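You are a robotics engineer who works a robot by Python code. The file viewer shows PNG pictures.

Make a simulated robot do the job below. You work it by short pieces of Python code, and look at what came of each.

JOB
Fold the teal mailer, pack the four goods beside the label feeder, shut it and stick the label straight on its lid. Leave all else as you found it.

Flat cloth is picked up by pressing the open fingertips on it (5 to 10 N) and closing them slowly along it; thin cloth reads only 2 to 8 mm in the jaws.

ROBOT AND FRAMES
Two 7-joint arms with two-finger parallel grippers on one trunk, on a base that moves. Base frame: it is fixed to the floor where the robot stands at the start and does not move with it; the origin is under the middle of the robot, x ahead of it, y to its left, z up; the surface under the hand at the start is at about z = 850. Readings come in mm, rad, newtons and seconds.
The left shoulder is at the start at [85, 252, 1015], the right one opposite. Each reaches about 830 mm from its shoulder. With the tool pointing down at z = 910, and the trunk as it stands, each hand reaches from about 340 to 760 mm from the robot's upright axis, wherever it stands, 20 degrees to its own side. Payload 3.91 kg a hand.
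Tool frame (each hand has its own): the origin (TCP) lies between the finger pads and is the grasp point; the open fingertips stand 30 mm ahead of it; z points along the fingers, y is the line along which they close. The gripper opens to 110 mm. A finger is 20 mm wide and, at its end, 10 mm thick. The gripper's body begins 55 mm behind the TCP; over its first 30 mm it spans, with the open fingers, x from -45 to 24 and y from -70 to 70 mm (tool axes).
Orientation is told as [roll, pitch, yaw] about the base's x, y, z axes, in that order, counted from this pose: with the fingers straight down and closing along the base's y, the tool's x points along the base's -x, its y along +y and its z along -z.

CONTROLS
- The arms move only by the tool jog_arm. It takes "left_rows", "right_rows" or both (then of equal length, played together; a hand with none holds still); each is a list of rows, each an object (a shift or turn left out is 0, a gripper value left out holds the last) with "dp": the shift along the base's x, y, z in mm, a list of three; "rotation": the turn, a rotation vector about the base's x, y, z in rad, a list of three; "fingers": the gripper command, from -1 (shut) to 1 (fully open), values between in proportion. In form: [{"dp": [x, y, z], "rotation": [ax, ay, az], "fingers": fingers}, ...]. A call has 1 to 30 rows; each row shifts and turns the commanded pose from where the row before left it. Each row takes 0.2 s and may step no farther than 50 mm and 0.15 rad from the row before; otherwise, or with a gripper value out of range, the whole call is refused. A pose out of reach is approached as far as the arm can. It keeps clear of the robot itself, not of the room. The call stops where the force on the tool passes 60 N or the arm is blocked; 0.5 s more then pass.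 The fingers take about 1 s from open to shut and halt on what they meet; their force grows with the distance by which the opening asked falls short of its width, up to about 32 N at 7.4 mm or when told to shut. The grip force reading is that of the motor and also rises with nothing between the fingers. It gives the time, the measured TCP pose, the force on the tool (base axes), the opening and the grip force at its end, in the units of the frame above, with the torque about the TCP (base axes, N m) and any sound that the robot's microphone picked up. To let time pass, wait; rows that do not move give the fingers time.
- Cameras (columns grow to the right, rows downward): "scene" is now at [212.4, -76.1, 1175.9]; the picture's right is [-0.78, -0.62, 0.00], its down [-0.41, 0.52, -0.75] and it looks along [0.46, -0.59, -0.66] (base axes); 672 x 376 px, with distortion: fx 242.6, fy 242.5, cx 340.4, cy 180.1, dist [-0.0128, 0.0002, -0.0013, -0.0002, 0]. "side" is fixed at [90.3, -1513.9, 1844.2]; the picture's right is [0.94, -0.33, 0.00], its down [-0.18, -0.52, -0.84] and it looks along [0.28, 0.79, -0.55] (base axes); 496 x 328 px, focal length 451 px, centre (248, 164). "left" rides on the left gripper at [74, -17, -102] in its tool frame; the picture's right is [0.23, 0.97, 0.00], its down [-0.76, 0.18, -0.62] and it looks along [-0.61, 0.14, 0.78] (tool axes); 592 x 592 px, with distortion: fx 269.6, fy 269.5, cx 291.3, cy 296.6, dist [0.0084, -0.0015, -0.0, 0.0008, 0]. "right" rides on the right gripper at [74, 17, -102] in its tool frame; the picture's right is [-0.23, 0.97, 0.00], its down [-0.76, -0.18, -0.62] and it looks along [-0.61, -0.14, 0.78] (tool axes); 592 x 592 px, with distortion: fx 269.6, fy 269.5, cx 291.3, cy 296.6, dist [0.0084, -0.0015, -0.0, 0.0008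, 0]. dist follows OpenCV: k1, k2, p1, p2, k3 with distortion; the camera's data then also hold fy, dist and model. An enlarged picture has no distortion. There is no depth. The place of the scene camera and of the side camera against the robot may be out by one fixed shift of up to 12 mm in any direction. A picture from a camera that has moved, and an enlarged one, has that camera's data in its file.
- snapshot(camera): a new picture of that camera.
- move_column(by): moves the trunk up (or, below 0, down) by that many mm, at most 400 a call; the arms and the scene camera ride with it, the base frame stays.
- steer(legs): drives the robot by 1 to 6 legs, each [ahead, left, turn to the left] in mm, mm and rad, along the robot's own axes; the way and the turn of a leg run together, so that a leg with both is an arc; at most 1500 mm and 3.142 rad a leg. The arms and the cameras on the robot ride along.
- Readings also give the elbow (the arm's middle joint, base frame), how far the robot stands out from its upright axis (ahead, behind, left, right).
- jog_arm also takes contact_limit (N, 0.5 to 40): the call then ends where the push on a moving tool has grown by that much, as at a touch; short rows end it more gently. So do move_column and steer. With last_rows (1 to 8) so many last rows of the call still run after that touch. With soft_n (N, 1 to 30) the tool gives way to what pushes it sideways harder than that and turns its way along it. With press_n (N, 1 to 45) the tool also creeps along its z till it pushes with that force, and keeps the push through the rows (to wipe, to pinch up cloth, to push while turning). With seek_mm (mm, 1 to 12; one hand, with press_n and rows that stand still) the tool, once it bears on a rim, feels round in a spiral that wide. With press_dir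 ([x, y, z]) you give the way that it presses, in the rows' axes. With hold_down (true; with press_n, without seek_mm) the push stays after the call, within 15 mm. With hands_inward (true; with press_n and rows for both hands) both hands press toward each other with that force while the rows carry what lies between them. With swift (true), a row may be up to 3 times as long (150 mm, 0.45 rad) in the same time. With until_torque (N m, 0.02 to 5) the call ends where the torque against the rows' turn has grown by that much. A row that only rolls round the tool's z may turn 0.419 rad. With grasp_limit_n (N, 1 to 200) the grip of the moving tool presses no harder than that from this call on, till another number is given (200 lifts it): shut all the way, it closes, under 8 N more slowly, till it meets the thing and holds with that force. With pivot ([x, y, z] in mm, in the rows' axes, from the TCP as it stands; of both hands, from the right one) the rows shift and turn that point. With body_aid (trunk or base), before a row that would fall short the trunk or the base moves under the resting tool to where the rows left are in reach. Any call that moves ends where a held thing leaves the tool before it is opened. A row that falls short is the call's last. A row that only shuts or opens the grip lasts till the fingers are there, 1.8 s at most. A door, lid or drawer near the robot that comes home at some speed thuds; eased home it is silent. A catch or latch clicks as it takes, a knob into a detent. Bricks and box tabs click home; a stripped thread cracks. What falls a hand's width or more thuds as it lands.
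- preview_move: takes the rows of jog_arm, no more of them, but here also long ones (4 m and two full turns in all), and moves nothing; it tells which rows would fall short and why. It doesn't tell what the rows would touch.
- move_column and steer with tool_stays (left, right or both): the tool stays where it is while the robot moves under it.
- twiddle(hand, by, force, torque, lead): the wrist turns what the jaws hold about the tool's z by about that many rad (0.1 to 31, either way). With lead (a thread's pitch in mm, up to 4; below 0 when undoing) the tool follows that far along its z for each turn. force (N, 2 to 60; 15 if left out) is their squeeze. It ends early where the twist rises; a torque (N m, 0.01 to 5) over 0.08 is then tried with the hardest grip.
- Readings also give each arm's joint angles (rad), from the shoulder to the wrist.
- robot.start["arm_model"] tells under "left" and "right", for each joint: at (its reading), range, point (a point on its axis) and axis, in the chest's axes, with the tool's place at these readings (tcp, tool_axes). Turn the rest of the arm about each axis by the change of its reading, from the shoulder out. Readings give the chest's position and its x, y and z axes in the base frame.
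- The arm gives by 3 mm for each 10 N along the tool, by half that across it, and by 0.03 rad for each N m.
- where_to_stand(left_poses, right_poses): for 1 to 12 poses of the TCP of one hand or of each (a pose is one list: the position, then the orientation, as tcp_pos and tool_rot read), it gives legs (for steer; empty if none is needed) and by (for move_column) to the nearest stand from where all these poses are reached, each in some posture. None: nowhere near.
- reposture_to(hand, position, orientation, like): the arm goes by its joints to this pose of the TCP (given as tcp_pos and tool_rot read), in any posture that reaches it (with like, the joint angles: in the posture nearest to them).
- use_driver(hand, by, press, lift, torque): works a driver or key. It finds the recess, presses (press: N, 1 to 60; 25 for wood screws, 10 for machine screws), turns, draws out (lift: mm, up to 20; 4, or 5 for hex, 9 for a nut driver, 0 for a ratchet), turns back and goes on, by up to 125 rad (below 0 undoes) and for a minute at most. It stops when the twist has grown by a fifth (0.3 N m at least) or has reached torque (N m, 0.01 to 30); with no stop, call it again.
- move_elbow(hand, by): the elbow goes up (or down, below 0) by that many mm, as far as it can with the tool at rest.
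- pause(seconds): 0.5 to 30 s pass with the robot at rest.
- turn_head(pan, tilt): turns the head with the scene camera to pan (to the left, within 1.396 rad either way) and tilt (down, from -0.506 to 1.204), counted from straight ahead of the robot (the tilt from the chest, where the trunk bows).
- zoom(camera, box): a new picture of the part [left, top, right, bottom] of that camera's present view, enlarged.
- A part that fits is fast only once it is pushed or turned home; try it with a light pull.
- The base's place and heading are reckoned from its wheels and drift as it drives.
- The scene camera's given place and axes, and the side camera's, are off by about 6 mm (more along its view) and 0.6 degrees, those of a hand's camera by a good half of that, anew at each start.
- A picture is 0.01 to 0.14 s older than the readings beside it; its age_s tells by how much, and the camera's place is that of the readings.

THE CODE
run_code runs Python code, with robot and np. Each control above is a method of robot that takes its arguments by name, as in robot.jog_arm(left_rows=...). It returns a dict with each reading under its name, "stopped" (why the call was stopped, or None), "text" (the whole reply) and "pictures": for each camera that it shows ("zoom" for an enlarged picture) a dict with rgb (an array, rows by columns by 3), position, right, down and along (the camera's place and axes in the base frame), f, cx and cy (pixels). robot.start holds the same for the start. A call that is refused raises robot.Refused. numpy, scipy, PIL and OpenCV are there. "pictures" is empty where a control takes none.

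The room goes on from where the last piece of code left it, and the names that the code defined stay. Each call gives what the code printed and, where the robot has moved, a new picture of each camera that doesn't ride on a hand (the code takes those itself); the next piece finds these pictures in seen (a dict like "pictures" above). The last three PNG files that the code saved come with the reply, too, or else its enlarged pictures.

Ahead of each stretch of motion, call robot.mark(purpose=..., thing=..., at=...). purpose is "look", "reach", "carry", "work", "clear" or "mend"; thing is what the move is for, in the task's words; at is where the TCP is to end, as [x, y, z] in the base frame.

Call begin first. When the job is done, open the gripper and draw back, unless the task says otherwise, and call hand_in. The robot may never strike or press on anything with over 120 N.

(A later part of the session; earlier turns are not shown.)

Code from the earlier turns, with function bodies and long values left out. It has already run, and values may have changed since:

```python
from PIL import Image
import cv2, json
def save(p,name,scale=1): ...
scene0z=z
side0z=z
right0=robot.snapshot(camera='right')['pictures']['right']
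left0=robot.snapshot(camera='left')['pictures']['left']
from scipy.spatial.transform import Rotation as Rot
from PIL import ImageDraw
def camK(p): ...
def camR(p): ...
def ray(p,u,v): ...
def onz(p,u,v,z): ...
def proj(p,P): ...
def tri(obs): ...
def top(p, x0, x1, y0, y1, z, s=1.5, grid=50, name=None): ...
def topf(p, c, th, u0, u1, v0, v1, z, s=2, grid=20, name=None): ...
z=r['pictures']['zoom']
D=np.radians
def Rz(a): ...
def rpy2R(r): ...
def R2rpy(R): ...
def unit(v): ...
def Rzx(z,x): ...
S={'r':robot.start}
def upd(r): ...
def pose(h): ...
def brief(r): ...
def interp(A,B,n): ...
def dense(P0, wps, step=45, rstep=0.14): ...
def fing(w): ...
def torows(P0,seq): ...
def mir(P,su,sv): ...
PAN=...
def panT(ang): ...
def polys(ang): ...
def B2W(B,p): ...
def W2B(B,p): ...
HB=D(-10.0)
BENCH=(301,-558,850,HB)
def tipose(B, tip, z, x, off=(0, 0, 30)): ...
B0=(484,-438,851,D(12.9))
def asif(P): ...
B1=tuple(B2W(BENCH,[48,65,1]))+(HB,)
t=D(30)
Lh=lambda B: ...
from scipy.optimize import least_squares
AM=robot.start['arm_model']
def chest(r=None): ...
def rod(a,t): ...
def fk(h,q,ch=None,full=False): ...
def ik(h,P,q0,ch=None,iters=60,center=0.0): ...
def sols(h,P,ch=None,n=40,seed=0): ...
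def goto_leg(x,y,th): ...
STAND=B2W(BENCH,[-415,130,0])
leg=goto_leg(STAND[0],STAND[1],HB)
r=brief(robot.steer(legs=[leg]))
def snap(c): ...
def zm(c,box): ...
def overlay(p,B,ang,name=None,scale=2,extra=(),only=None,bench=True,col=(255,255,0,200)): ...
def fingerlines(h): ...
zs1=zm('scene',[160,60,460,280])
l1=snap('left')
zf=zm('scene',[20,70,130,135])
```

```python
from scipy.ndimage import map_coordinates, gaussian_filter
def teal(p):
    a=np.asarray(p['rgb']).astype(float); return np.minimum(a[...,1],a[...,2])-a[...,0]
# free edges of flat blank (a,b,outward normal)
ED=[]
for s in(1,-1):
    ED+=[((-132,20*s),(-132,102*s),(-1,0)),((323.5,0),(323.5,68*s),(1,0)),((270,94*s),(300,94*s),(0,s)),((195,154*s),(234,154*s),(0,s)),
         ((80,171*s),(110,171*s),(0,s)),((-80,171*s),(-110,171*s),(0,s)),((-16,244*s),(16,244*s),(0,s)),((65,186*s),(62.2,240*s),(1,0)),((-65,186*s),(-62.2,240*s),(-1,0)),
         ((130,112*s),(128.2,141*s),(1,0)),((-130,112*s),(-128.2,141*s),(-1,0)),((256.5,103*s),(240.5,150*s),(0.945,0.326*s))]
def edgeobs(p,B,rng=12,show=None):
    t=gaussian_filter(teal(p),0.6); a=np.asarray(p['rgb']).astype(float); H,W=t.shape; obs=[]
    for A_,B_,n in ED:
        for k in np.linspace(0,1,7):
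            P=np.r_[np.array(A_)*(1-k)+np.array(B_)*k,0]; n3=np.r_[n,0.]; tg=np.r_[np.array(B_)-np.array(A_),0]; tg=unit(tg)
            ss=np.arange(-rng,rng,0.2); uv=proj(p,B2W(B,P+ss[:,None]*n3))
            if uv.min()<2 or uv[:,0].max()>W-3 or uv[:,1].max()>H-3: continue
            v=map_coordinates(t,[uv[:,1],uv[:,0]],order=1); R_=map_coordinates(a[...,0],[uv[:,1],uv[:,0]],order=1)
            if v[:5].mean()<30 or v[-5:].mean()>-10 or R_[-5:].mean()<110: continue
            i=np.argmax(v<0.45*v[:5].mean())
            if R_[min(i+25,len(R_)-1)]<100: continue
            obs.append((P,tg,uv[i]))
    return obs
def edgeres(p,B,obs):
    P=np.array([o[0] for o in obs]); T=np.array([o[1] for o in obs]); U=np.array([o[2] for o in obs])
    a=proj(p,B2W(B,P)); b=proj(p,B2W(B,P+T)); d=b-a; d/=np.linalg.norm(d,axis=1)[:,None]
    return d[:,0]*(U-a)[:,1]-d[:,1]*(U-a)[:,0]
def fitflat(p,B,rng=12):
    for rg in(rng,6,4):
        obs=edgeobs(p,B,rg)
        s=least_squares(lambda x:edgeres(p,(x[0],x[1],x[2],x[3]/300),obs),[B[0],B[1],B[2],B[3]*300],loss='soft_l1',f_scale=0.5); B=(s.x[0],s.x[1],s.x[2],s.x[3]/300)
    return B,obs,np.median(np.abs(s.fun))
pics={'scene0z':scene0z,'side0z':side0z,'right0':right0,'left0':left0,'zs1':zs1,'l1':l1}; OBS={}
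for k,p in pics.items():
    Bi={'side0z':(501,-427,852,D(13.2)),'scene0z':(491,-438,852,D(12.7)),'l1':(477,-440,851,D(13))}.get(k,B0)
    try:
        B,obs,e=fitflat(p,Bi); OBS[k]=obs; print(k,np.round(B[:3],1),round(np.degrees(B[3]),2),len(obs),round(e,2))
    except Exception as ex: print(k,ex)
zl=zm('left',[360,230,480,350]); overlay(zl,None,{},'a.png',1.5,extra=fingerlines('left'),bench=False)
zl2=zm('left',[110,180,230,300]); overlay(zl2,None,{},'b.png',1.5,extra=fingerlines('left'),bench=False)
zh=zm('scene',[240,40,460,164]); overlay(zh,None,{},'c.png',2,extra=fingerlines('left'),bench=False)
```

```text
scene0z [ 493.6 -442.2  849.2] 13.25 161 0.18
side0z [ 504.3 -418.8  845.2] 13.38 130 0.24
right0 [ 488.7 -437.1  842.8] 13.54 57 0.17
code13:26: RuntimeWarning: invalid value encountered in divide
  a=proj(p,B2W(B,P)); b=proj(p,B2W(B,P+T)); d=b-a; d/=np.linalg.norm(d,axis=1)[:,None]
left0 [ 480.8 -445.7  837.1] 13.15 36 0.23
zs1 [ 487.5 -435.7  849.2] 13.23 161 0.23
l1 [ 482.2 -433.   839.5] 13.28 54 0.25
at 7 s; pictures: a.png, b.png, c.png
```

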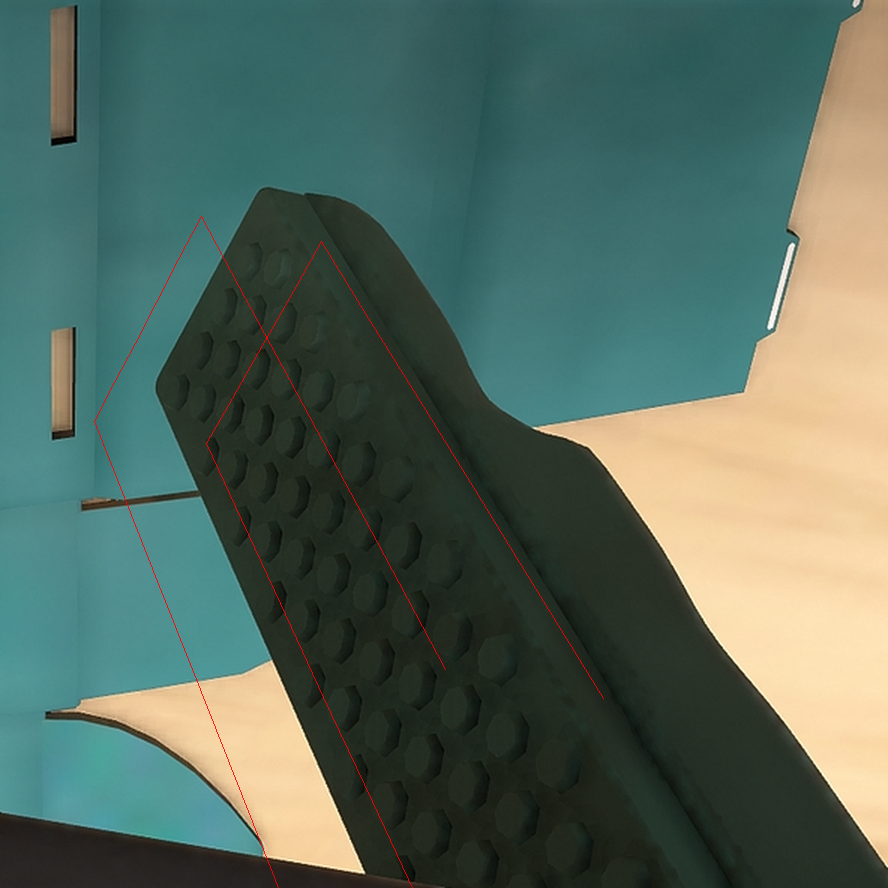

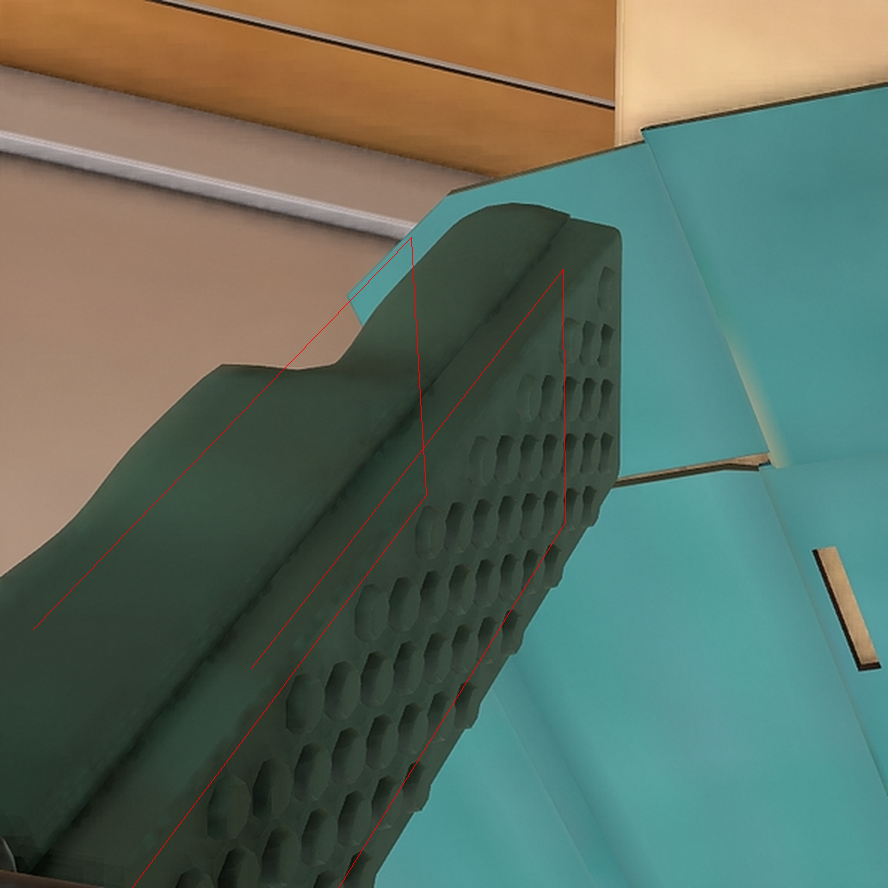

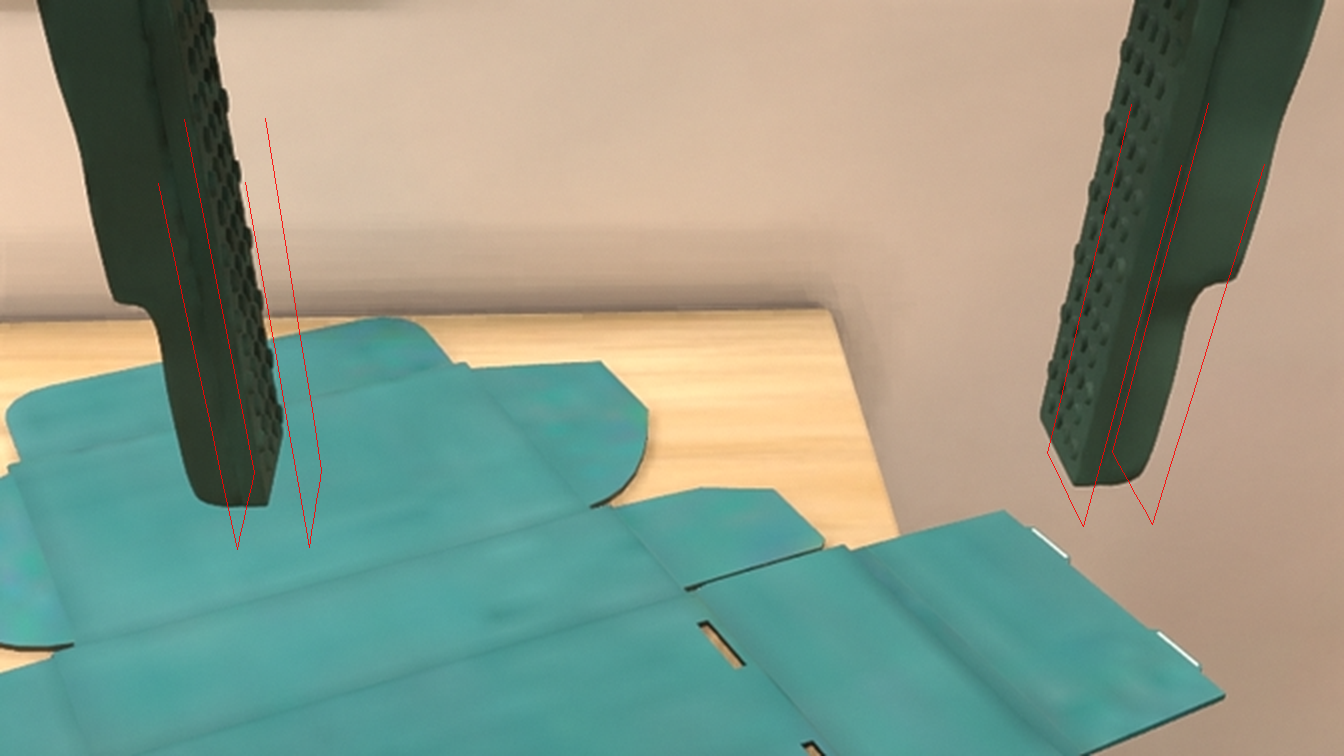

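```python
zr=zm('right',[360,180,480,300]); zr2=zm('right',[120,230,240,350])
a=overlay(zr,None,{},None,1.5,extra=fingerlines('right'),bench=False); b=overlay(zr2,None,{},None,1.5,extra=fingerlines('right'),bench=False); a.save('a.png'); b.save('b.png')
zsd=zm('side',[180,160,260,213]); overlay(zsd,None,{},'c.png',2.5,extra=fingerlines('left'),bench=False)
side1=zm('side',[190,165,360,280]); r1=dict(S['r'])
```

```text
at 7 s; pictures: a.png, b.png, c.png
```

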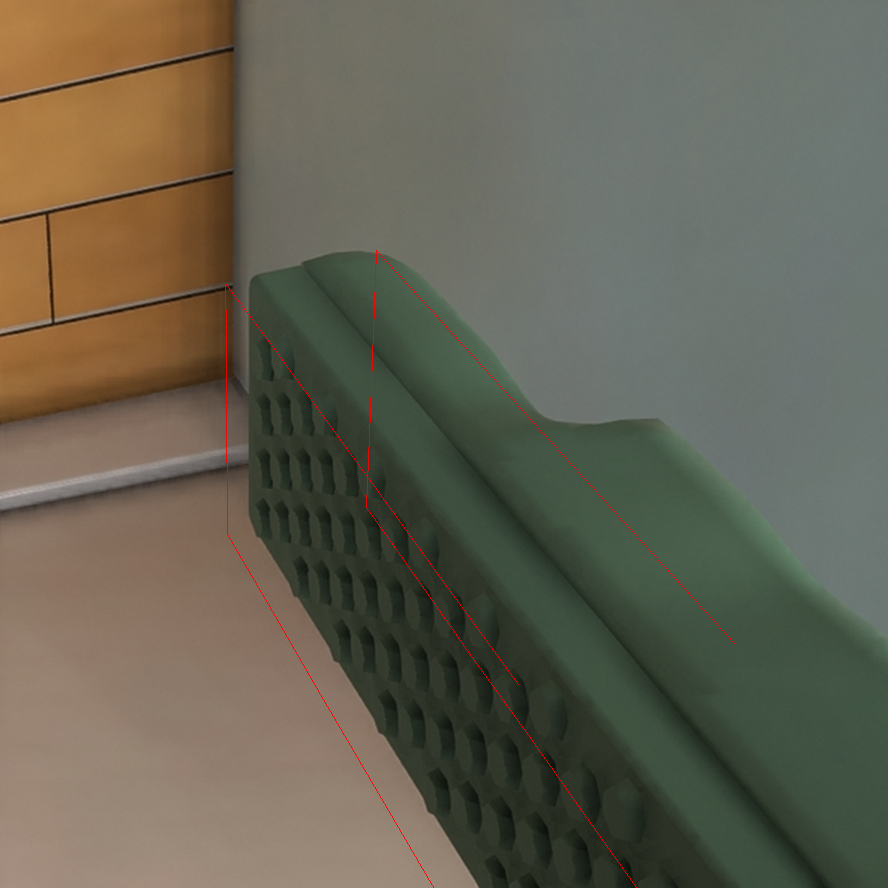

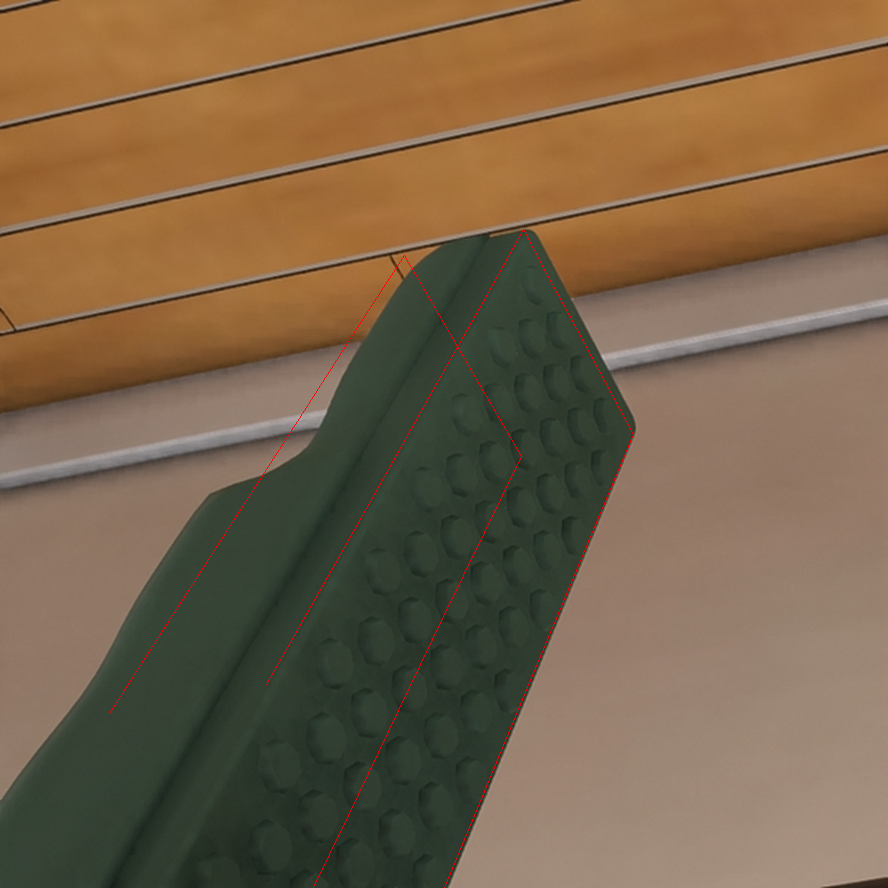

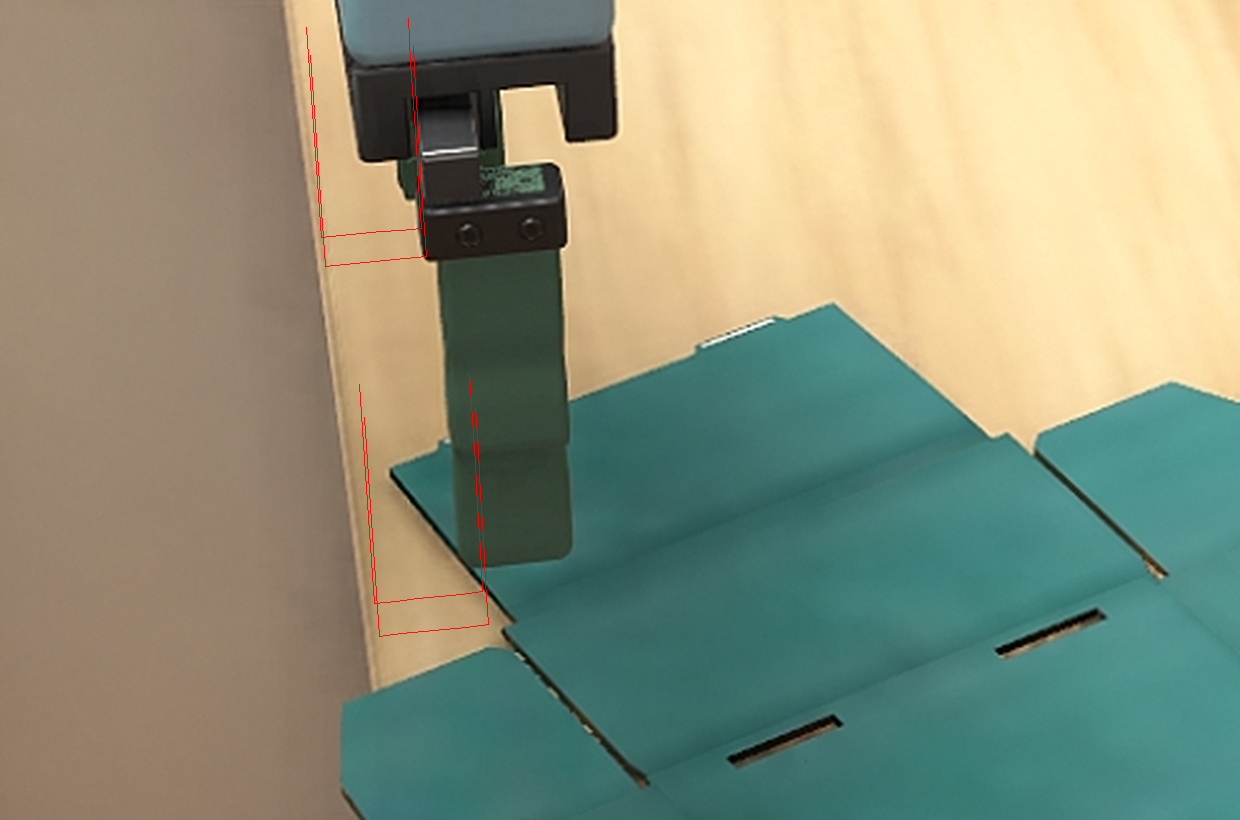

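```python
def adj(p,x):
    q=dict(p); Rm=camR(p); pos=np.array(p['position'],float)+Rm.T@x[:3]
    if len(x)>6: pos=pos+x[6:9]
    Rn=(Rm.T@Rot.from_rotvec(np.array(x[3:6])/1000).as_matrix()).T
    q['position']=pos; q['right'],q['down'],q['along']=Rn; return q
def tw(h,pt,r=None):
    r=r or S['r']; return rpy2R(r[h+'_tool_rot'])@np.array(pt,float)+np.array(r[h+'_tcp_pos'])
FP=[('left',zl,tw('left',(10,55,30)),(262,185),1.5),('left',zl,tw('left',(-10,55,30)),(154,387),1.5),('left',zl2,tw('left',(10,-55,30)),(622,228),1.5),('left',zl2,tw('left',(-10,-55,30)),(620,478),1.5),
 ('right',zr,tw('right',(10,55,30)),(250,276),1.5),('right',zr,tw('right',(-10,55,30)),(249,522),1.5),('right',zr2,tw('right',(10,-55,30)),(534,227),1.5),('right',zr2,tw('right',(-10,-55,30)),(637,429),1.5),
 ('scene',zh,tw('left',(10,55,30)),(268,506),2),('scene',zh,tw('left',(-10,55,30)),(283,430),2),('scene',zh,tw('left',(10,-55,30)),(1075,487),2),('scene',zh,tw('left',(-10,-55,30)),(1040,415),2),
 ('side',zsd,tw('left',(10,-64,30)),(460,570),2.5),('side',zsd,tw('left',(-10,-64,30)),(574,558),2.5)]
who={'scene0z':('scene',0),'side0z':('side',0),'right0':('right',0),'left0':('left',0),'zs1':('scene',1),'l1':('left',1)}
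SL={'scene':slice(0,9),'side':slice(9,15),'left':slice(15,21),'right':slice(21,27)}
SG=np.r_[3.5,3.5,5,6,6,6,4,4,4, 7,7,8,6,6,6, 2,2,3,3.5,3.5,3.5, 2,2,3,3.5,3.5,3.5]
def res(x,verbose=False):
    out=[x[:27]/SG]; b=x[27:31]; sc=1+x[31]/1000; dr=x[32:35]; out.append(dr/[4,4,1.5])
    Bs=[(b[0],b[1],b[2],b[3]/300),(b[0]+dr[0],b[1]+dr[1],b[2],(b[3]+dr[2])/300)]
    for k,(c,e) in who.items():
        o=[(P*sc,T,U) for P,T,U in OBS[k]]; rr=edgeres(adj(pics[k],x[SL[c]]),Bs[e],o); out.append(rr/1.0)
        if verbose: print(k,np.median(np.abs(rr)).round(2))
    for c,p,P,uv,s in FP:
        if c=='side': P=B2W(Bs[0],W2B(Bs[1],P))
        pp=adj(p,x[SL[c]]); e=(proj(pp,P)[0]-(np.array(uv)/s-0.5))*np.linalg.norm(P-pp['position'])/p['f']
        out.append(e/(1.5 if c=='side' else 0.4))
        if verbose: print(c,e.round(2))
    return np.concatenate(out)
x0=np.r_[np.zeros(27),485,-438,848,D(13.3)*300,0,0,0,0]
s=least_squares(res,x0,loss='soft_l1'); X=s.x; res(X,True)
cov=np.sqrt(np.diag(np.linalg.inv(s.jac.T@s.jac)))
for c in SL: print(c,X[SL[c]].round(1))
print('blank',X[27:31].round(1),np.degrees(X[30]/300),'scale',X[31].round(1),'drift',X[32:].round(1),'sd',cov[27:].round(1))
```

```text
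scene0z 0.16
side0z 0.16
right0 0.19
left0 0.43
zs1 0.31
l1 0.21
left [ 0.03 -0.26]
left [-0.41  0.25]
left [ 0.15 -0.4 ]
left [0.11 0.1 ]
right [-0.1  -0.25]
right [-0.03  0.41]
right [-0.28 -0.16]
right [0.32 0.2 ]
scene [ 0.09 -0.01]
scene [ 0.28 -0.09]
scene [-0.11  0.11]
scene [-0.3 -0.2]
side [-0.99 -0.83]
side [-1.93 -0.77]
scene [ 5.5 -0.2  8.4  1.  -1.5 -3.5 -3.   1.9 -2.6]
side [-5.8  6.  11.4 -5.1 -4.2  2.8]
left [-3.7  2.   0.5 -5.2 -3.4 -6. ]
right [-1.3  0.3  1.3 -0.1  1.   1.4]
blank [ 483.9 -438.8  850.    70.6] 13.475506805368648 scale -26.6 drift [-3.7 -0.3  0.1] sd [0.7 0.6 0.7 0.5 2.2 0.6 0.7 0.3]
at 7 s; pictures: none, as the robot has not moved
```

```python
SC=1+X[31]/1000
for n,(par,h,P) in list(PAN.items()): PAN[n]=(par,None if h is None else (h[0],h[1]*SC,h[2]),[(a*SC,b*SC) for a,b in P])
ED=[(tuple(np.array(a)*SC),tuple(np.array(b)*SC),n) for a,b,n in ED]
CAL={c:X[SL[c]].copy() for c in SL}; DRIFT=[X[32],X[33]]
def cal(c,p):
    q=adj(p,CAL[c])
    if c=='side': q['position']=q['position']+np.array([DRIFT[0],DRIFT[1],0])
    return q
def snap(c): return cal(c,robot.snapshot(camera=c)['pictures'][c])
def zm(c,box): return cal(c,robot.zoom(camera=c,box=[int(b) for b in box])['pictures']['zoom'])
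B0=(X[27]+X[32],X[28]+X[33],X[29],(X[30]+X[34])/300); print(B0)
p=cal('scene',zs1)
c=onz(p,1063/2,634/2,848); e=onz(p,2/2,683/2,848); f=onz(p,897/2,103/2,848); print(c,e,f,np.degrees(np.arctan2(-(e-c)[0],(e-c)[1])),np.degrees(np.arctan2((f-c)[1],(f-c)[0])))
p=cal('left',l1); print(onz(p,391/2,234/2,848),onz(p,1183/2,441/2,848))
HB=D(-10.0); BENCH=(c[0],c[1],848,HB)
overlay(cal('scene',zs1),B0,{},'a.png',extra=fingerlines('left')); overlay(cal('left',l1),B0,{},'b.png',extra=fingerlines('left'))
for n in('base','front','back','lid','tuck','wingL','eBL','sideL','inL'): print(n,np.round(PAN[n][2],1).tolist())
```

```text
(np.float64(480.2060823754503), np.float64(-439.0831368115985), np.float64(849.9861813346797), np.float64(0.23542995343978088))
[ 297.93297716 -561.94872976  848.        ] [ 368.92995939 -137.91947248  848.        ] [ 777.80732222 -647.28988881  848.        ] -9.505102477760985 -10.084089159879904
[ 296.18203738 -560.04590344  848.        ] [378.82945354 -68.33554748 848.        ]
base [[-65.7, -106.6], [65.7, -106.6], [65.7, 106.6], [-65.7, 106.6]]
front [[-65.7, -104.2], [-128.5, -104.2], [-128.5, 104.2], [-65.7, 104.2]]
back [[65.7, -104.2], [129.0, -104.2], [129.0, 104.2], [65.7, 104.2]]
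lid [[129.0, -96.4], [257.5, -96.4], [257.5, 96.4], [129.0, 96.4]]
tuck [[257.5, -91.5], [296.9, -91.5], [309.5, -85.7], [314.9, -74.0], [314.9, 74.0], [309.5, 85.7], [296.9, 91.5], [257.5, 91.5]]
wingL [[130.4, 96.4], [135.3, 111.9], [148.0, 126.5], [185.0, 149.9], [232.6, 149.9], [251.1, 96.4]]
eBL [[69.1, 104.2], [69.1, 161.6], [74.0, 166.5], [111.0, 166.5], [124.6, 141.1], [126.5, 104.2]]
sideL [[-67.2, 106.6], [-67.2, 170.3], [67.2, 170.3], [67.2, 106.6]]
inL [[-63.3, 176.5], [-60.4, 237.5], [60.4, 237.5], [63.3, 176.5]]
at 7 s; pictures: a.png, b.png
```

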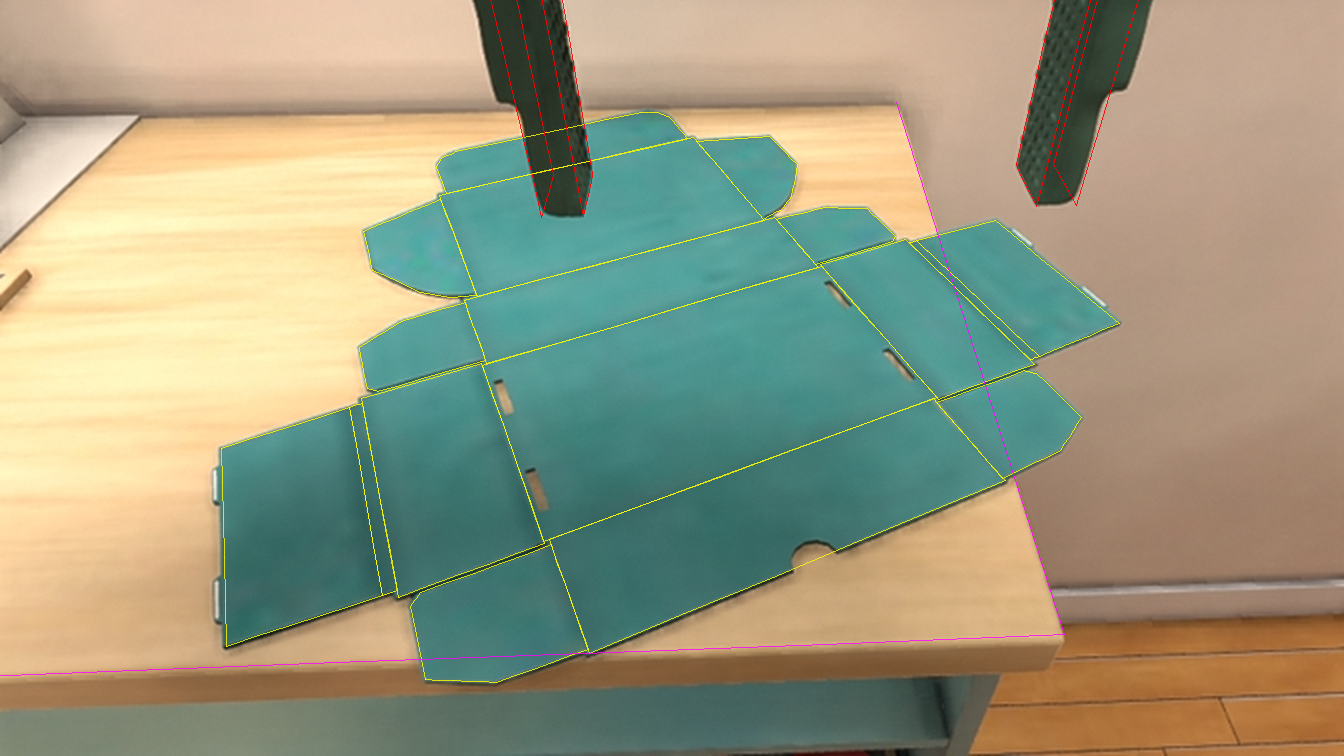

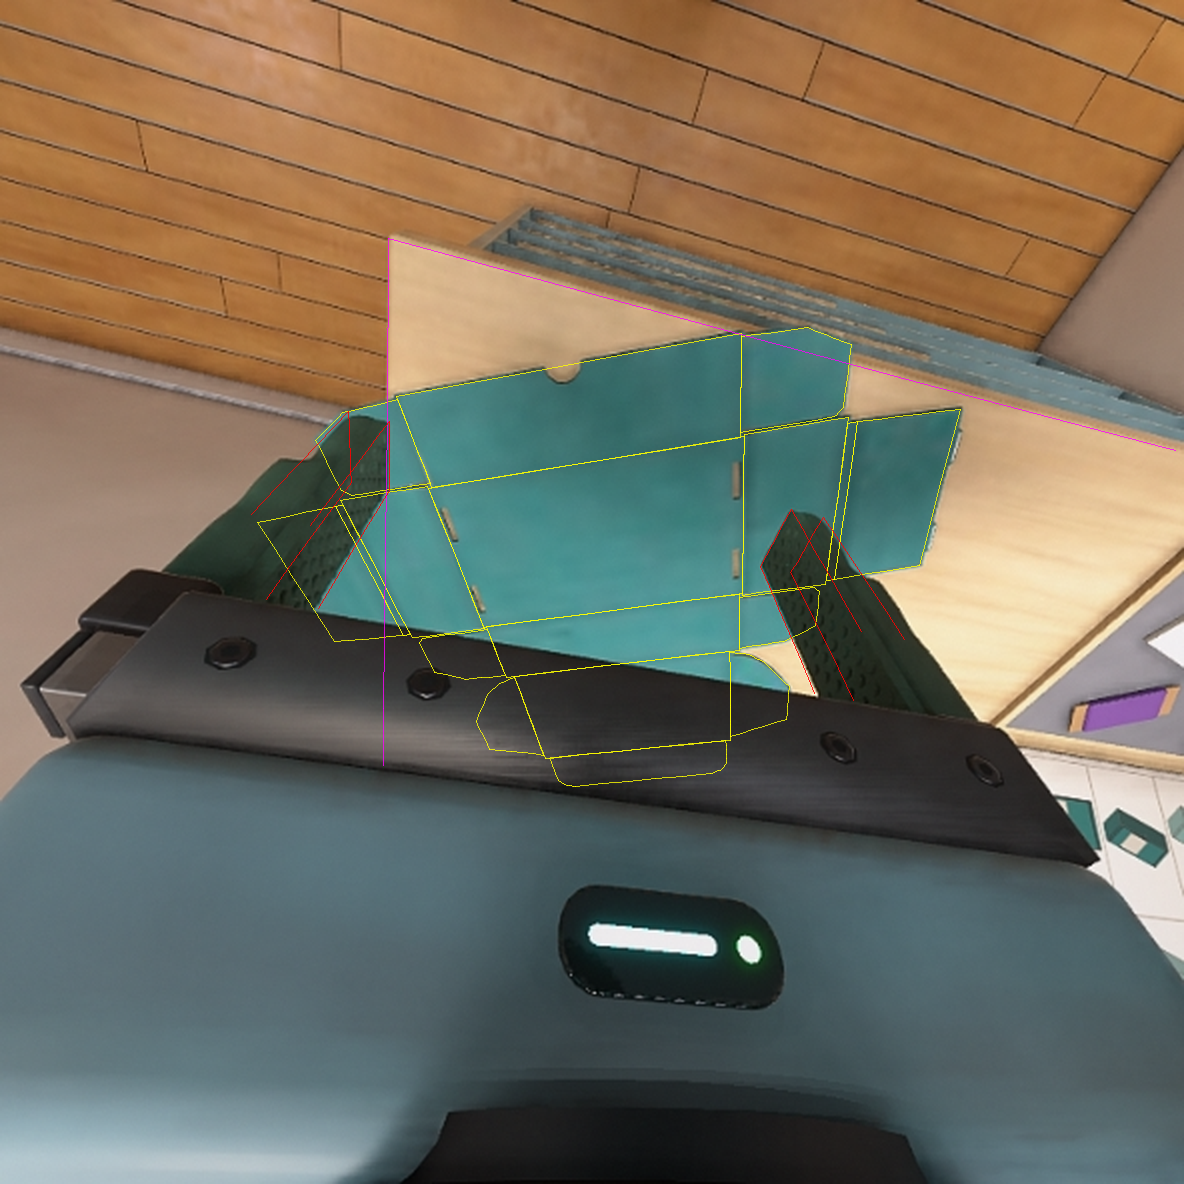

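```python
HB=D(-9.6); BENCH=(297.0,-561.0,848,HB)
def gboxes(h,w):
    cy=-17 if h=='left' else 17; b={}
    for s,n in((1,'+'),(-1,'-')):
        lo,hi=sorted((s*w/2,s*(w/2+10))); b['tip'+n]=((-10,lo,5),(10,hi,30))
        lo,hi=sorted((s*w/2,s*(w/2+15))); b['fin'+n]=((-11,lo,-55),(11,hi,5))
    Y=max(60,w/2+15); b['body']=((-24,-Y,-112),(24,Y,-55)); b['box']=((-45,-32,-120),(-24,32,-65)); b['neck']=((-42,-42,-155),(42,42,-112)); b['cam']=((24,cy-22,-125),(92,cy+22,-88))
    return b
def sdbox(P,lo,hi):
    c=(np.array(lo)+hi)/2; e=(np.array(hi)-lo)/2; q=np.abs(P-c)-e
    return np.linalg.norm(np.maximum(q,0),axis=1)+np.minimum(q.max(1),0)
from matplotlib.path import Path as MP
def samp(P,st=4):
    P=np.array(P); pts=[]
    for i in range(len(P)): a,b=P[i],P[(i+1)%len(P)]; pts+=list(np.linspace(a,b,int(np.linalg.norm(b-a)/2)+2))
    g=np.stack(np.meshgrid(np.arange(P[:,0].min(),P[:,0].max(),st),np.arange(P[:,1].min(),P[:,1].max(),st)),-1).reshape(-1,2)
    pts=np.vstack([pts,g[MP(P).contains_points(g)]]); return np.c_[pts,np.zeros(len(pts)),np.ones(len(pts))]
SMP={n:samp(PAN[n][2]) for n in PAN}
def cloud(B,ang):
    T=panT(ang); return {n:B2W(B,(SMP[n]@T[n].T)[:,:3]) for n in PAN}
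def segd(P,a,b):
    t=np.clip((P-a)@(b-a)/((b-a)@(b-a)),0,1); return np.linalg.norm(P-a-t[:,None]*(b-a),axis=1)
def gpts(h,P,w):
    out={}
    for n,(lo,hi) in gboxes(h,w).items():
        g=np.stack(np.meshgrid(*[np.linspace(a,b,max(2,int((b-a)/10)+1)) for a,b in zip(lo,hi)]),-1).reshape(-1,3); out[n]=g@P[1].T+P[0]
    return out
def armd(Q,pts):
    e,wr=pts[3],pts[5]; d=unit(e-wr)
    return {'wrist':np.linalg.norm(Q-wr,axis=1).min()-62,'fore':segd(Q,wr+100*d,wr+150*d).min()-68,'elb':segd(Q,wr+150*d,e).min()-55}
def dists(h,P,w,C,pts=None,other=None,bench=True):
    out={}; gb=gboxes(h,w); C=dict(C)
    if other: C.update({'o_'+k:v for k,v in gpts(*other).items()})
    for n,Q in C.items():
        L=(Q-P[0])@P[1]
        for g,(lo,hi) in gb.items(): out[g+'/'+n]=sdbox(L,lo,hi).min()
        if pts is not None:
            for g,v in armd(Q,pts).items(): out[g+'/'+n]=v
        else: out['wrist/'+n]=np.linalg.norm(L-[0,0,-190],axis=1).min()-62
    if bench:
        for g,Q in gpts(h,P,w).items(): out[g+'/bench']=sdbox(W2B(BENCH,Q),(0,0,-800),(490,1060,0)).min()
        if pts is not None:
            e,wr=pts[3],pts[5]; d=unit(e-wr); f=lambda Q:sdbox(W2B(BENCH,np.atleast_2d(Q)),(0,0,-800),(490,1060,0)).min()
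            out['wrist/bench']=f(wr)-62; out['fore/bench']=f([wr+100*d,wr+150*d])-68; out['elb/bench']=f(np.linspace(wr+150*d,e,5))-55
    return out
def near(d,lim=8,n=7): return ' '.join(f'{k}:{v:.0f}' for k,v in sorted(d.items(),key=lambda kv:kv[1])[:n] if v<lim)
def armlines(h,cam):
    P,T,pts,axs=fk(h,S['r'][h+'_joint angles'],full=True); e,wr=pts[3],pts[5]; d=unit(e-wr); out=[]
    for c,r in((wr,62),(wr+100*d,68),(wr+150*d,68),(e,55),((e+wr+150*d)/2,55)):
        v=unit(c-cam['position']); a=unit(np.cross(v,[0,0,1])); b=np.cross(v,a); out.append([c+r*(a*np.cos(t)+b*np.sin(t)) for t in np.linspace(0,6.283,25)])
    return out
z=zm('side',[20,80,260,328]); overlay(z,None,{},'a.png',2.5,extra=armlines('left',z)+armlines('right',z))
def BB(a,b,deg): return tuple(B2W(BENCH,[a,b,2]))+(HB+D(deg),)
B1=BB(95,104,-15)
t=D(25); Lh=lambda B,dz=0:tipose(B,[2,48,dz],[np.sin(t),0,-np.cos(t)],[-1,0,0],(10,0,30))
def bar(B,a,R=115,v=-78,off=None):
    s,c=np.sin(D(a)),np.cos(D(a)); o=2+10*abs(c)+12*abs(s) if off is None else off
    return tipose(B,[65.7+R*c+o*s,v,R*s-o*c],[0,1,0],[0,0,1])
_=sols('right',bar(B1,0,off=20),n=25)
q=[1.6,0.5,-0.6,1.2,2.3,-1.2,1.6]
for a in(0,15,30,45,60,75,90,105,120):
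    P=bar(B1,a); q,e,pts=ik('right',P,q); C=cloud(B1,{'back':a})
    print(a,np.round(q,2),round(e,1),near(dists('right',P,0,C,pts,('left',Lh(B1),60)),15),'| L',near({k:v for k,v in dists('left',Lh(B1),60,C).items() if 'base' not in k and 'bench' not in k},15))
```

```text
Traceback (most recent call last):
  File "code17", line 13, in <module>
    from matplotlib.path import Path as MP
ModuleNotFoundError: No module named 'matplotlib'
at 7 s; pictures: none, as the robot has not moved
```

```python
def samp(P,st=4):
    P=np.array(P); pts=[]
    for i in range(len(P)): a,b=P[i],P[(i+1)%len(P)]; pts+=list(np.linspace(a,b,int(np.linalg.norm(b-a)/2)+2))
    g=np.stack(np.meshgrid(np.arange(P[:,0].min(),P[:,0].max(),st),np.arange(P[:,1].min(),P[:,1].max(),st)),-1).reshape(-1,2)
    ins=np.array([cv2.pointPolygonTest(P.astype(np.float32),(float(a),float(b)),False)>0 for a,b in g])
    pts=np.vstack([pts,g[ins]]); return np.c_[pts,np.zeros(len(pts)),np.ones(len(pts))]
SMP={n:samp(PAN[n][2]) for n in PAN}
def cloud(B,ang):
    T=panT(ang); return {n:B2W(B,(SMP[n]@T[n].T)[:,:3]) for n in PAN}
def segd(P,a,b):
    t=np.clip((P-a)@(b-a)/((b-a)@(b-a)),0,1); return np.linalg.norm(P-a-t[:,None]*(b-a),axis=1)
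def gpts(h,P,w):
    out={}
    for n,(lo,hi) in gboxes(h,w).items():
        g=np.stack(np.meshgrid(*[np.linspace(a,b,max(2,int((b-a)/10)+1)) for a,b in zip(lo,hi)]),-1).reshape(-1,3); out[n]=g@P[1].T+P[0]
    return out
def armd(Q,pts):
    e,wr=pts[3],pts[5]; d=unit(e-wr)
    return {'wrist':np.linalg.norm(Q-wr,axis=1).min()-62,'fore':segd(Q,wr+100*d,wr+150*d).min()-68,'elb':segd(Q,wr+150*d,e).min()-55}
def dists(h,P,w,C,pts=None,other=None,bench=True):
    out={}; gb=gboxes(h,w); C=dict(C)
    if other: C.update({'o_'+k:v for k,v in gpts(*other).items()})
    for n,Q in C.items():
        L=(Q-P[0])@P[1]
        for g,(lo,hi) in gb.items(): out[g+'/'+n]=sdbox(L,lo,hi).min()
        if pts is not None:
            for g,v in armd(Q,pts).items(): out[g+'/'+n]=v
        else: out['wrist/'+n]=np.linalg.norm(L-[0,0,-190],axis=1).min()-62
    if bench:
        for g,Q in gpts(h,P,w).items(): out[g+'/bench']=sdbox(W2B(BENCH,Q),(0,0,-800),(490,1060,0)).min()
        if pts is not None:
            e,wr=pts[3],pts[5]; d=unit(e-wr); f=lambda Q:sdbox(W2B(BENCH,np.atleast_2d(Q)),(0,0,-800),(490,1060,0)).min()
            out['wrist/bench']=f(wr)-62; out['fore/bench']=f([wr+100*d,wr+150*d])-68; out['elb/bench']=f(np.linspace(wr+150*d,e,5))-55
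    return out
def near(d,lim=8,n=7): return ' '.join(f'{k}:{v:.0f}' for k,v in sorted(d.items(),key=lambda kv:kv[1])[:n] if v<lim)
def armlines(h,cam):
    P,T,pts,axs=fk(h,S['r'][h+'_joint angles'],full=True); e,wr=pts[3],pts[5]; d=unit(e-wr); out=[]
    for c,r in((wr,62),(wr+100*d,68),(wr+150*d,68),(e,55),((e+wr+150*d)/2,55)):
        v=unit(c-cam['position']); a=unit(np.cross(v,[0,0,1])); b=np.cross(v,a); out.append([c+r*(a*np.cos(t)+b*np.sin(t)) for t in np.linspace(0,6.283,25)])
    return out
z=zm('side',[20,80,260,328]); overlay(z,None,{},'a.png',2.5,extra=armlines('left',z)+armlines('right',z))
def BB(a,b,deg): return tuple(B2W(BENCH,[a,b,2]))+(HB+D(deg),)
B1=BB(95,104,-15)
t=D(25); Lh=lambda B,dz=0:tipose(B,[2,48,dz],[np.sin(D(25)),0,-np.cos(D(25))],[-1,0,0],(10,0,30))
def bar(B,a,R=115,v=-78,off=None):
    s,c=np.sin(D(a)),np.cos(D(a)); o=2+10*abs(c)+12*abs(s) if off is None else off
    return tipose(B,[65.7+R*c+o*s,v,R*s-o*c],[0,1,0],[0,0,1])
_=sols('right',bar(B1,0,off=20),n=25)
q=[1.6,0.5,-0.6,1.2,2.3,-1.2,1.6]
for a in(0,15,30,45,60,75,90,105,120):
    P=bar(B1,a); q,e,pts=ik('right',P,q); C=cloud(B1,{'back':a})
    print(a,np.round(q,2),round(e,1),near(dists('right',P,0,C,pts,('left',Lh(B1),60)),15),'| L',near({k:v for k,v in dists('left',Lh(B1),60,C).items() if 'base' not in k and 'bench' not in k},15))
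```

```text
[2.24, -0.2, 2.37, 1.18, -0.79, -1.99, 0.81] elbow [ 287. -631. 1013.] wrist [ 448. -821.  830.]
   [1.55, 0.71, -1.01, 1.18, -0.42, 0.95, -1.67] elbow [ 144. -852.  868.] wrist [ 448. -821.  830.]
   [1.32, 0.49, -0.43, 1.18, -0.99, 1.16, -1.4] elbow [ 141. -800.  805.] wrist [ 448. -821.  830.]
   [2.15, 0.7, -2.15, 1.18, -2.5, -1.01, 0.89] elbow [ 186. -858.  989.] wrist [ 448. -821.  830.]
   [1.27, 0.33, -0.14, 1.18, 1.86, -1.32, 1.83] elbow [ 150. -758.  782.] wrist [ 448. -821.  830.]
0 [ 1.38  0.58 -0.6   1.2   2.32 -1.07  1.69] 0.0 fin+/wingR:1 fin-/wingR:1 tip+/lid:2 tip-/lid:2 tip+/wingR:2 tip-/wingR:2 fin+/lid:7 | L 
15 [ 1.41  0.61 -0.61  1.25  2.31 -1.05  1.76] 0.0 fin-/wingR:0 tip-/wingR:3 tip-/lid:3 fin+/wingR:4 tip+/wingR:5 tip+/lid:5 fin-/lid:7 | L 
30 [ 1.43  0.64 -0.61  1.33  2.31 -1.01  1.84] 0.0 fin-/wingR:-0 tip-/lid:3 tip-/wingR:3 body/eBR:6 fin-/lid:7 fin+/wingR:7 tip+/wingR:8 | L 
45 [ 1.43  0.69 -0.61  1.44  2.3  -0.96  1.92] 0.0 fin-/wingR:-0 tip-/lid:3 tip-/wingR:4 fin-/lid:7 fin+/wingR:10 tip+/wingR:10 tip+/lid:10 | L 
60 [ 1.42  0.74 -0.61  1.56  2.29 -0.9   2.  ] 0.0 fin-/wingR:-1 tip-/lid:4 tip-/wingR:4 fin-/lid:7 fin+/wingR:12 tip+/lid:12 tip+/wingR:12 | L 
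75 [ 1.4   0.8  -0.61  1.7   2.28 -0.83  2.08] 0.0 fin-/wingR:-1 tip-/wingR:4 tip-/lid:4 fin-/lid:7 body/wingR:13 fin+/wingR:13 tip+/wingR:14 | L 
90 [ 1.36  0.86 -0.6   1.84  2.27 -0.75  2.14] 0.0 fin-/wingR:-1 tip-/wingR:4 tip-/lid:4 fin-/lid:7 body/wingR:13 fin+/wingR:14 tip+/wingR:14 | L 
105 [ 1.32  0.91 -0.6   1.96  2.26 -0.68  2.18] 0.0 fin-/wingR:-1 tip-/wingR:4 tip-/lid:4 fin-/lid:7 body/wingR:13 fin+/wingR:13 tip+/lid:14 | L 
120 [ 1.26  0.96 -0.59  2.06  2.25 -0.61  2.19] 0.0 fin-/wingR:-0 tip-/lid:4 tip-/wingR:4 fin-/lid:7 fin+/wingR:12 tip+/wingR:12 tip+/lid:12 | L wrist/tuck:-36 neck/tuck:-12 neck/lid:-11 box/lid:-10 wrist/lid:2 neck/wingL:6 body/lid:9
at 7 s; pictures: a.png
```

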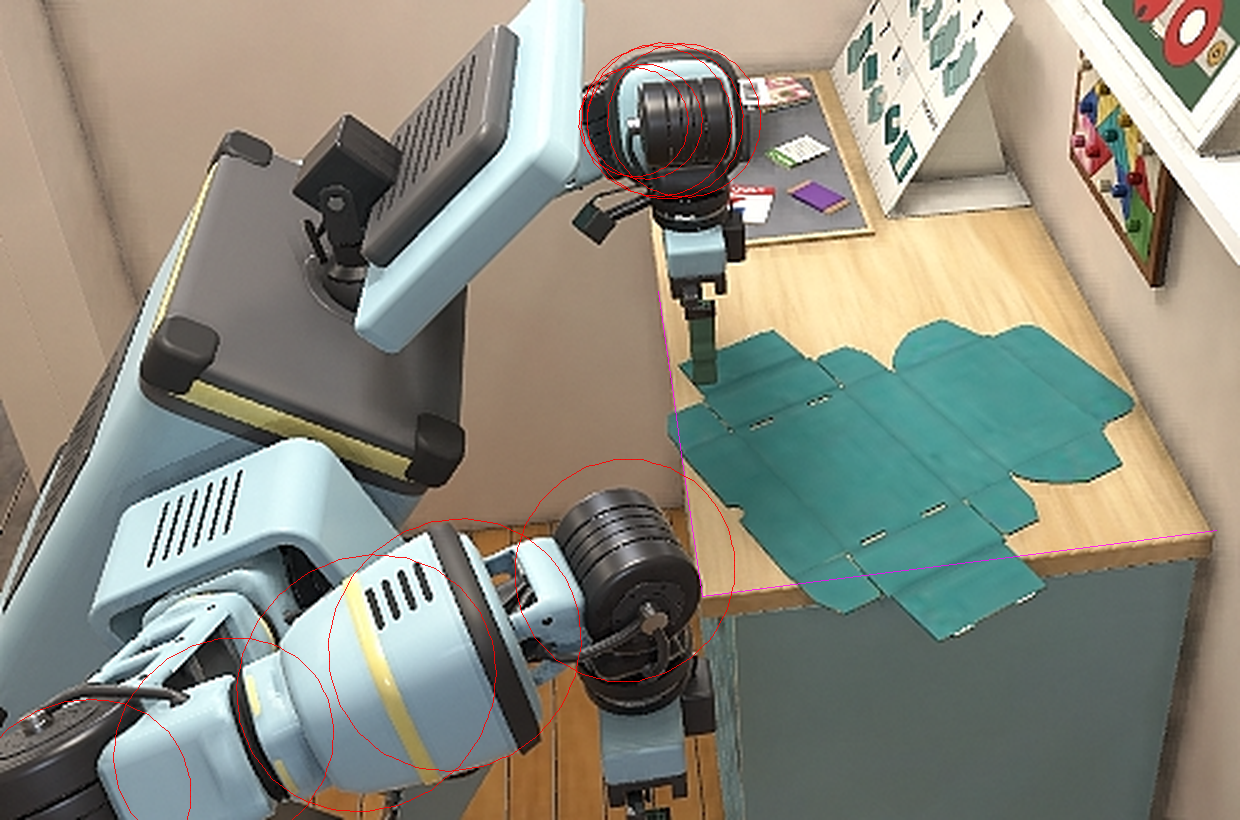

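```python
def Lh(B,dz=0,t=35,u=-5,v=48): return tipose(B,[u,v,dz],[np.sin(D(t)),0,-np.cos(D(t))],[-1,0,0],(10,0,30))
def pv(h,wps):
    P0=pose(h); return robot.preview_move(**{h+'_rows':torows(P0,[w[:2] for w in wps])})['text']
print(pv('left',[Lh(B0,12),Lh(B0),Lh(B1)]))
pre=bar(B1,0,v=-170,off=28)
print(pv('right',[pre,bar(B1,0,off=28)]+[bar(B1,a) for a in(0,30,60,90,120)]))
print(pre[0],R2rpy(pre[1]))
for a in(110,115,120,125): print(a,near({k:v for k,v in dists('left',Lh(B1),60,cloud(B1,{'back':a})).items() if 'base' not in k and 'bench' not in k},25))
```

```text
every row is in reach
right hand would fall short: row 1, 2, 3, 4, 5, 6, 7 (row 1: joint 1, 5 at its end (1 is at the shoulder); short by 87.0 mm and 0.489 rad; another posture of the arm reaches the last pose; with body_aid the robot looks for a place from which the rows are in reach)
solution.py:74: UserWarning: Gimbal lock detected. Setting third angle to zero since it is not possible to uniquely determine all angles.
[ 489.05637963 -731.36860405  822.        ] [2.00014732 1.57079633 0.        ]
110 tip+/sideL:19 fin+/sideL:24
115 tip+/sideL:19 fin+/sideL:24
120 wrist/tuck:9 box/lid:15 tip+/sideL:19 box/tuck:20 neck/lid:22 box/wingL:22 neck/tuck:23
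125 wrist/tuck:-13 box/lid:3 box/tuck:3 neck/tuck:6 neck/lid:6 neck/wingL:9 box/wingL:17
at 7 s; pictures: scene, side
```

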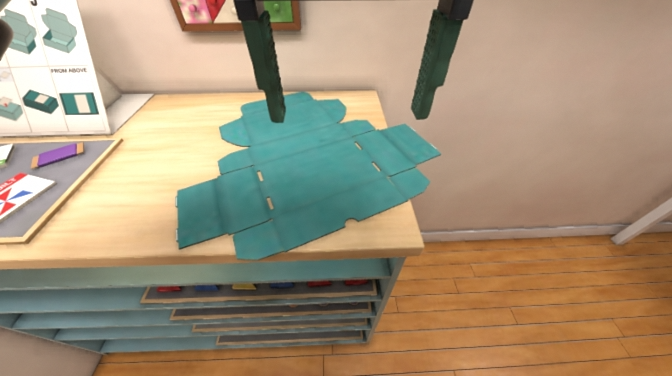

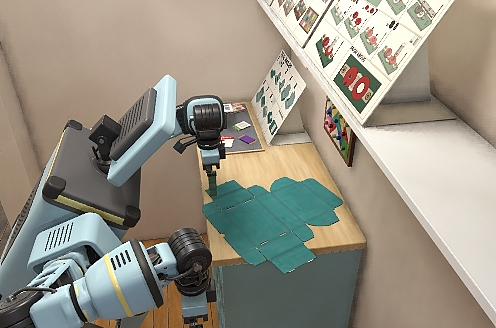

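```python
import warnings; warnings.filterwarnings('ignore')
def mv(h,wps,step=45,rstep=0.14,P0=None,**kw):
    P0=P0 or pose(h); rows=torows(P0,dense(P0,wps,step,rstep)); assert len(rows)<=30,len(rows)
    return brief(robot.jog_arm(**{h+'_rows':rows},**kw))
def mark(p,t,P): robot.mark(purpose=p,thing=t,at=np.round(P[0] if isinstance(P,tuple) else P,0).tolist())
def still(n): return [{'dp':[0,0,0]} for _ in range(n)]
mark('reach','teal mailer',Lh(B0))
mv('left',[Lh(B0,40)+(60,),Lh(B0,5)+(60,18)])
r=brief(robot.jog_arm(left_rows=still(4),press_n=10,press_dir=[0,0,-1]))
print(W2B(B0,tw('left',(10,35,30))),W2B(B0,tw('left',(10,-35,30))))
```

```text
t 9.1 stopped: None
  left [456.3, -395.5, 885.4] [-0.003, -0.61, 0.238] F [-0.5, 0.2, -0.2] T [0.02, 0.03, -0.03] w 59.8 g 0.1 el [362.6, -115.1, 1095.2] q [2.45, 0.27, -1.78, 1.86, -1.92, 1.61, -1.15]
  right [177.3, -892.5, 1039.0] [0.0, -0.001, -0.17] F [0.6, 1.1, 0.5] T [0.04, 0.02, 0.03] w 109.9 g 0.1 el [-123.5, -904.3, 1171.0] q [0.98, 2.06, -0.05, 1.93, 2.12, -1.72, 0.3]
  > left joints allow a turn about the tool's z of: [1.92, -4.363]
t 10.1 stopped: None
  left [455.1, -395.6, 882.7] [-0.003, -0.616, 0.237] F [0.7, 1.7, 10.8] T [0.14, -0.07, -0.02] w 59.9 g 0.3 el [359.8, -116.8, 1093.5] q [2.45, 0.27, -1.79, 1.86, -1.93, 1.61, -1.14]
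  right [177.6, -892.1, 1039.3] [0.0, -0.001, -0.17] F [0.0, 0.0, 0.1] T [0.02, -0.02, 0.02] w 109.9 g 0.0 el [-123.5, -904.3, 1171.0] q [0.98, 2.06, -0.05, 1.93, 2.12, -1.72, 0.3]
  > left joints allow a turn about the tool's z of: [1.92, -4.363]
[-5.09352892 83.06418355  2.36459592] [-5.10495862 13.06439432  2.53599684]
at 10 s; pictures: scene, side
```

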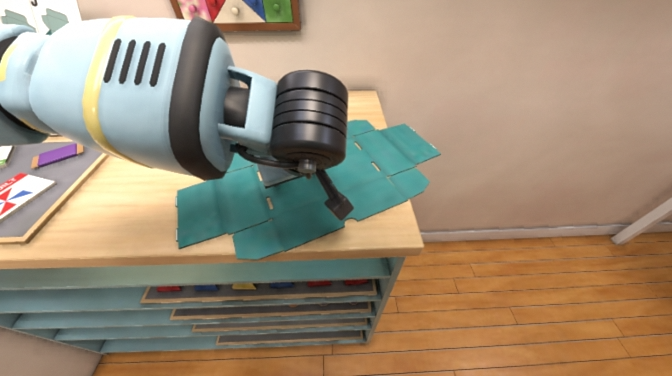

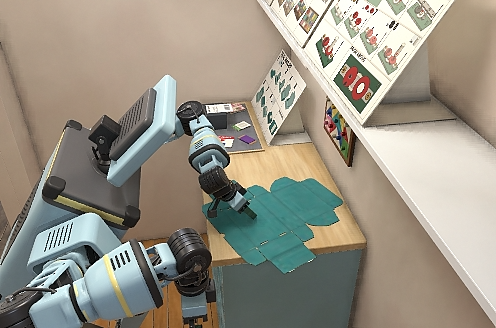

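```python
def carry(P,Ba,Bb):
    Q=Rz(Bb[3]-Ba[3]); p=B2W(Bb,W2B(Ba,P[0])); p[2]=P[0][2]; return p,Q@P[1]
def Bmix(a,b,k): return tuple(np.array(a)*(1-k)+np.array(b)*k)
P0=pose('left'); wps=[carry(P0,B0,Bmix(B0,B1,k)) for k in np.linspace(0,1,9)[1:]]
mark('carry','teal mailer',wps[-1])
r=mv('left',wps,press_n=12,press_dir=[0,0,-1],hold_down=True)
zs=zm('side',[170,150,370,290]); overlay(zs,B1,{},'a.png',2.4)
overlay(snap('left'),B1,{},'b.png',1.6,extra=fingerlines('left'))
```

```text
t 12.1 stopped: None
  left [416.8, -422.7, 883.3] [0.002, -0.624, -0.419] F [2.4, 3.9, 11.9] T [0.07, -0.15, 0.17] w 59.7 g 0.1 el [358.9, -81.6, 1089.9] q [2.44, 0.39, -1.77, 2.07, -2.04, 1.31, -1.6]
  right [177.8, -891.7, 1039.6] [0.0, -0.001, -0.17] F [0.9, -0.4, 0.1] T [0.03, -0.01, 0.0] w 109.9 g 0.1 el [-123.5, -904.3, 1171.0] q [0.98, 2.06, -0.05, 1.93, 2.12, -1.72, 0.3]
  > left joints allow a turn about the tool's z of: [1.571, -5.236]
at 12 s; pictures: scene, side, a.png, b.png
```

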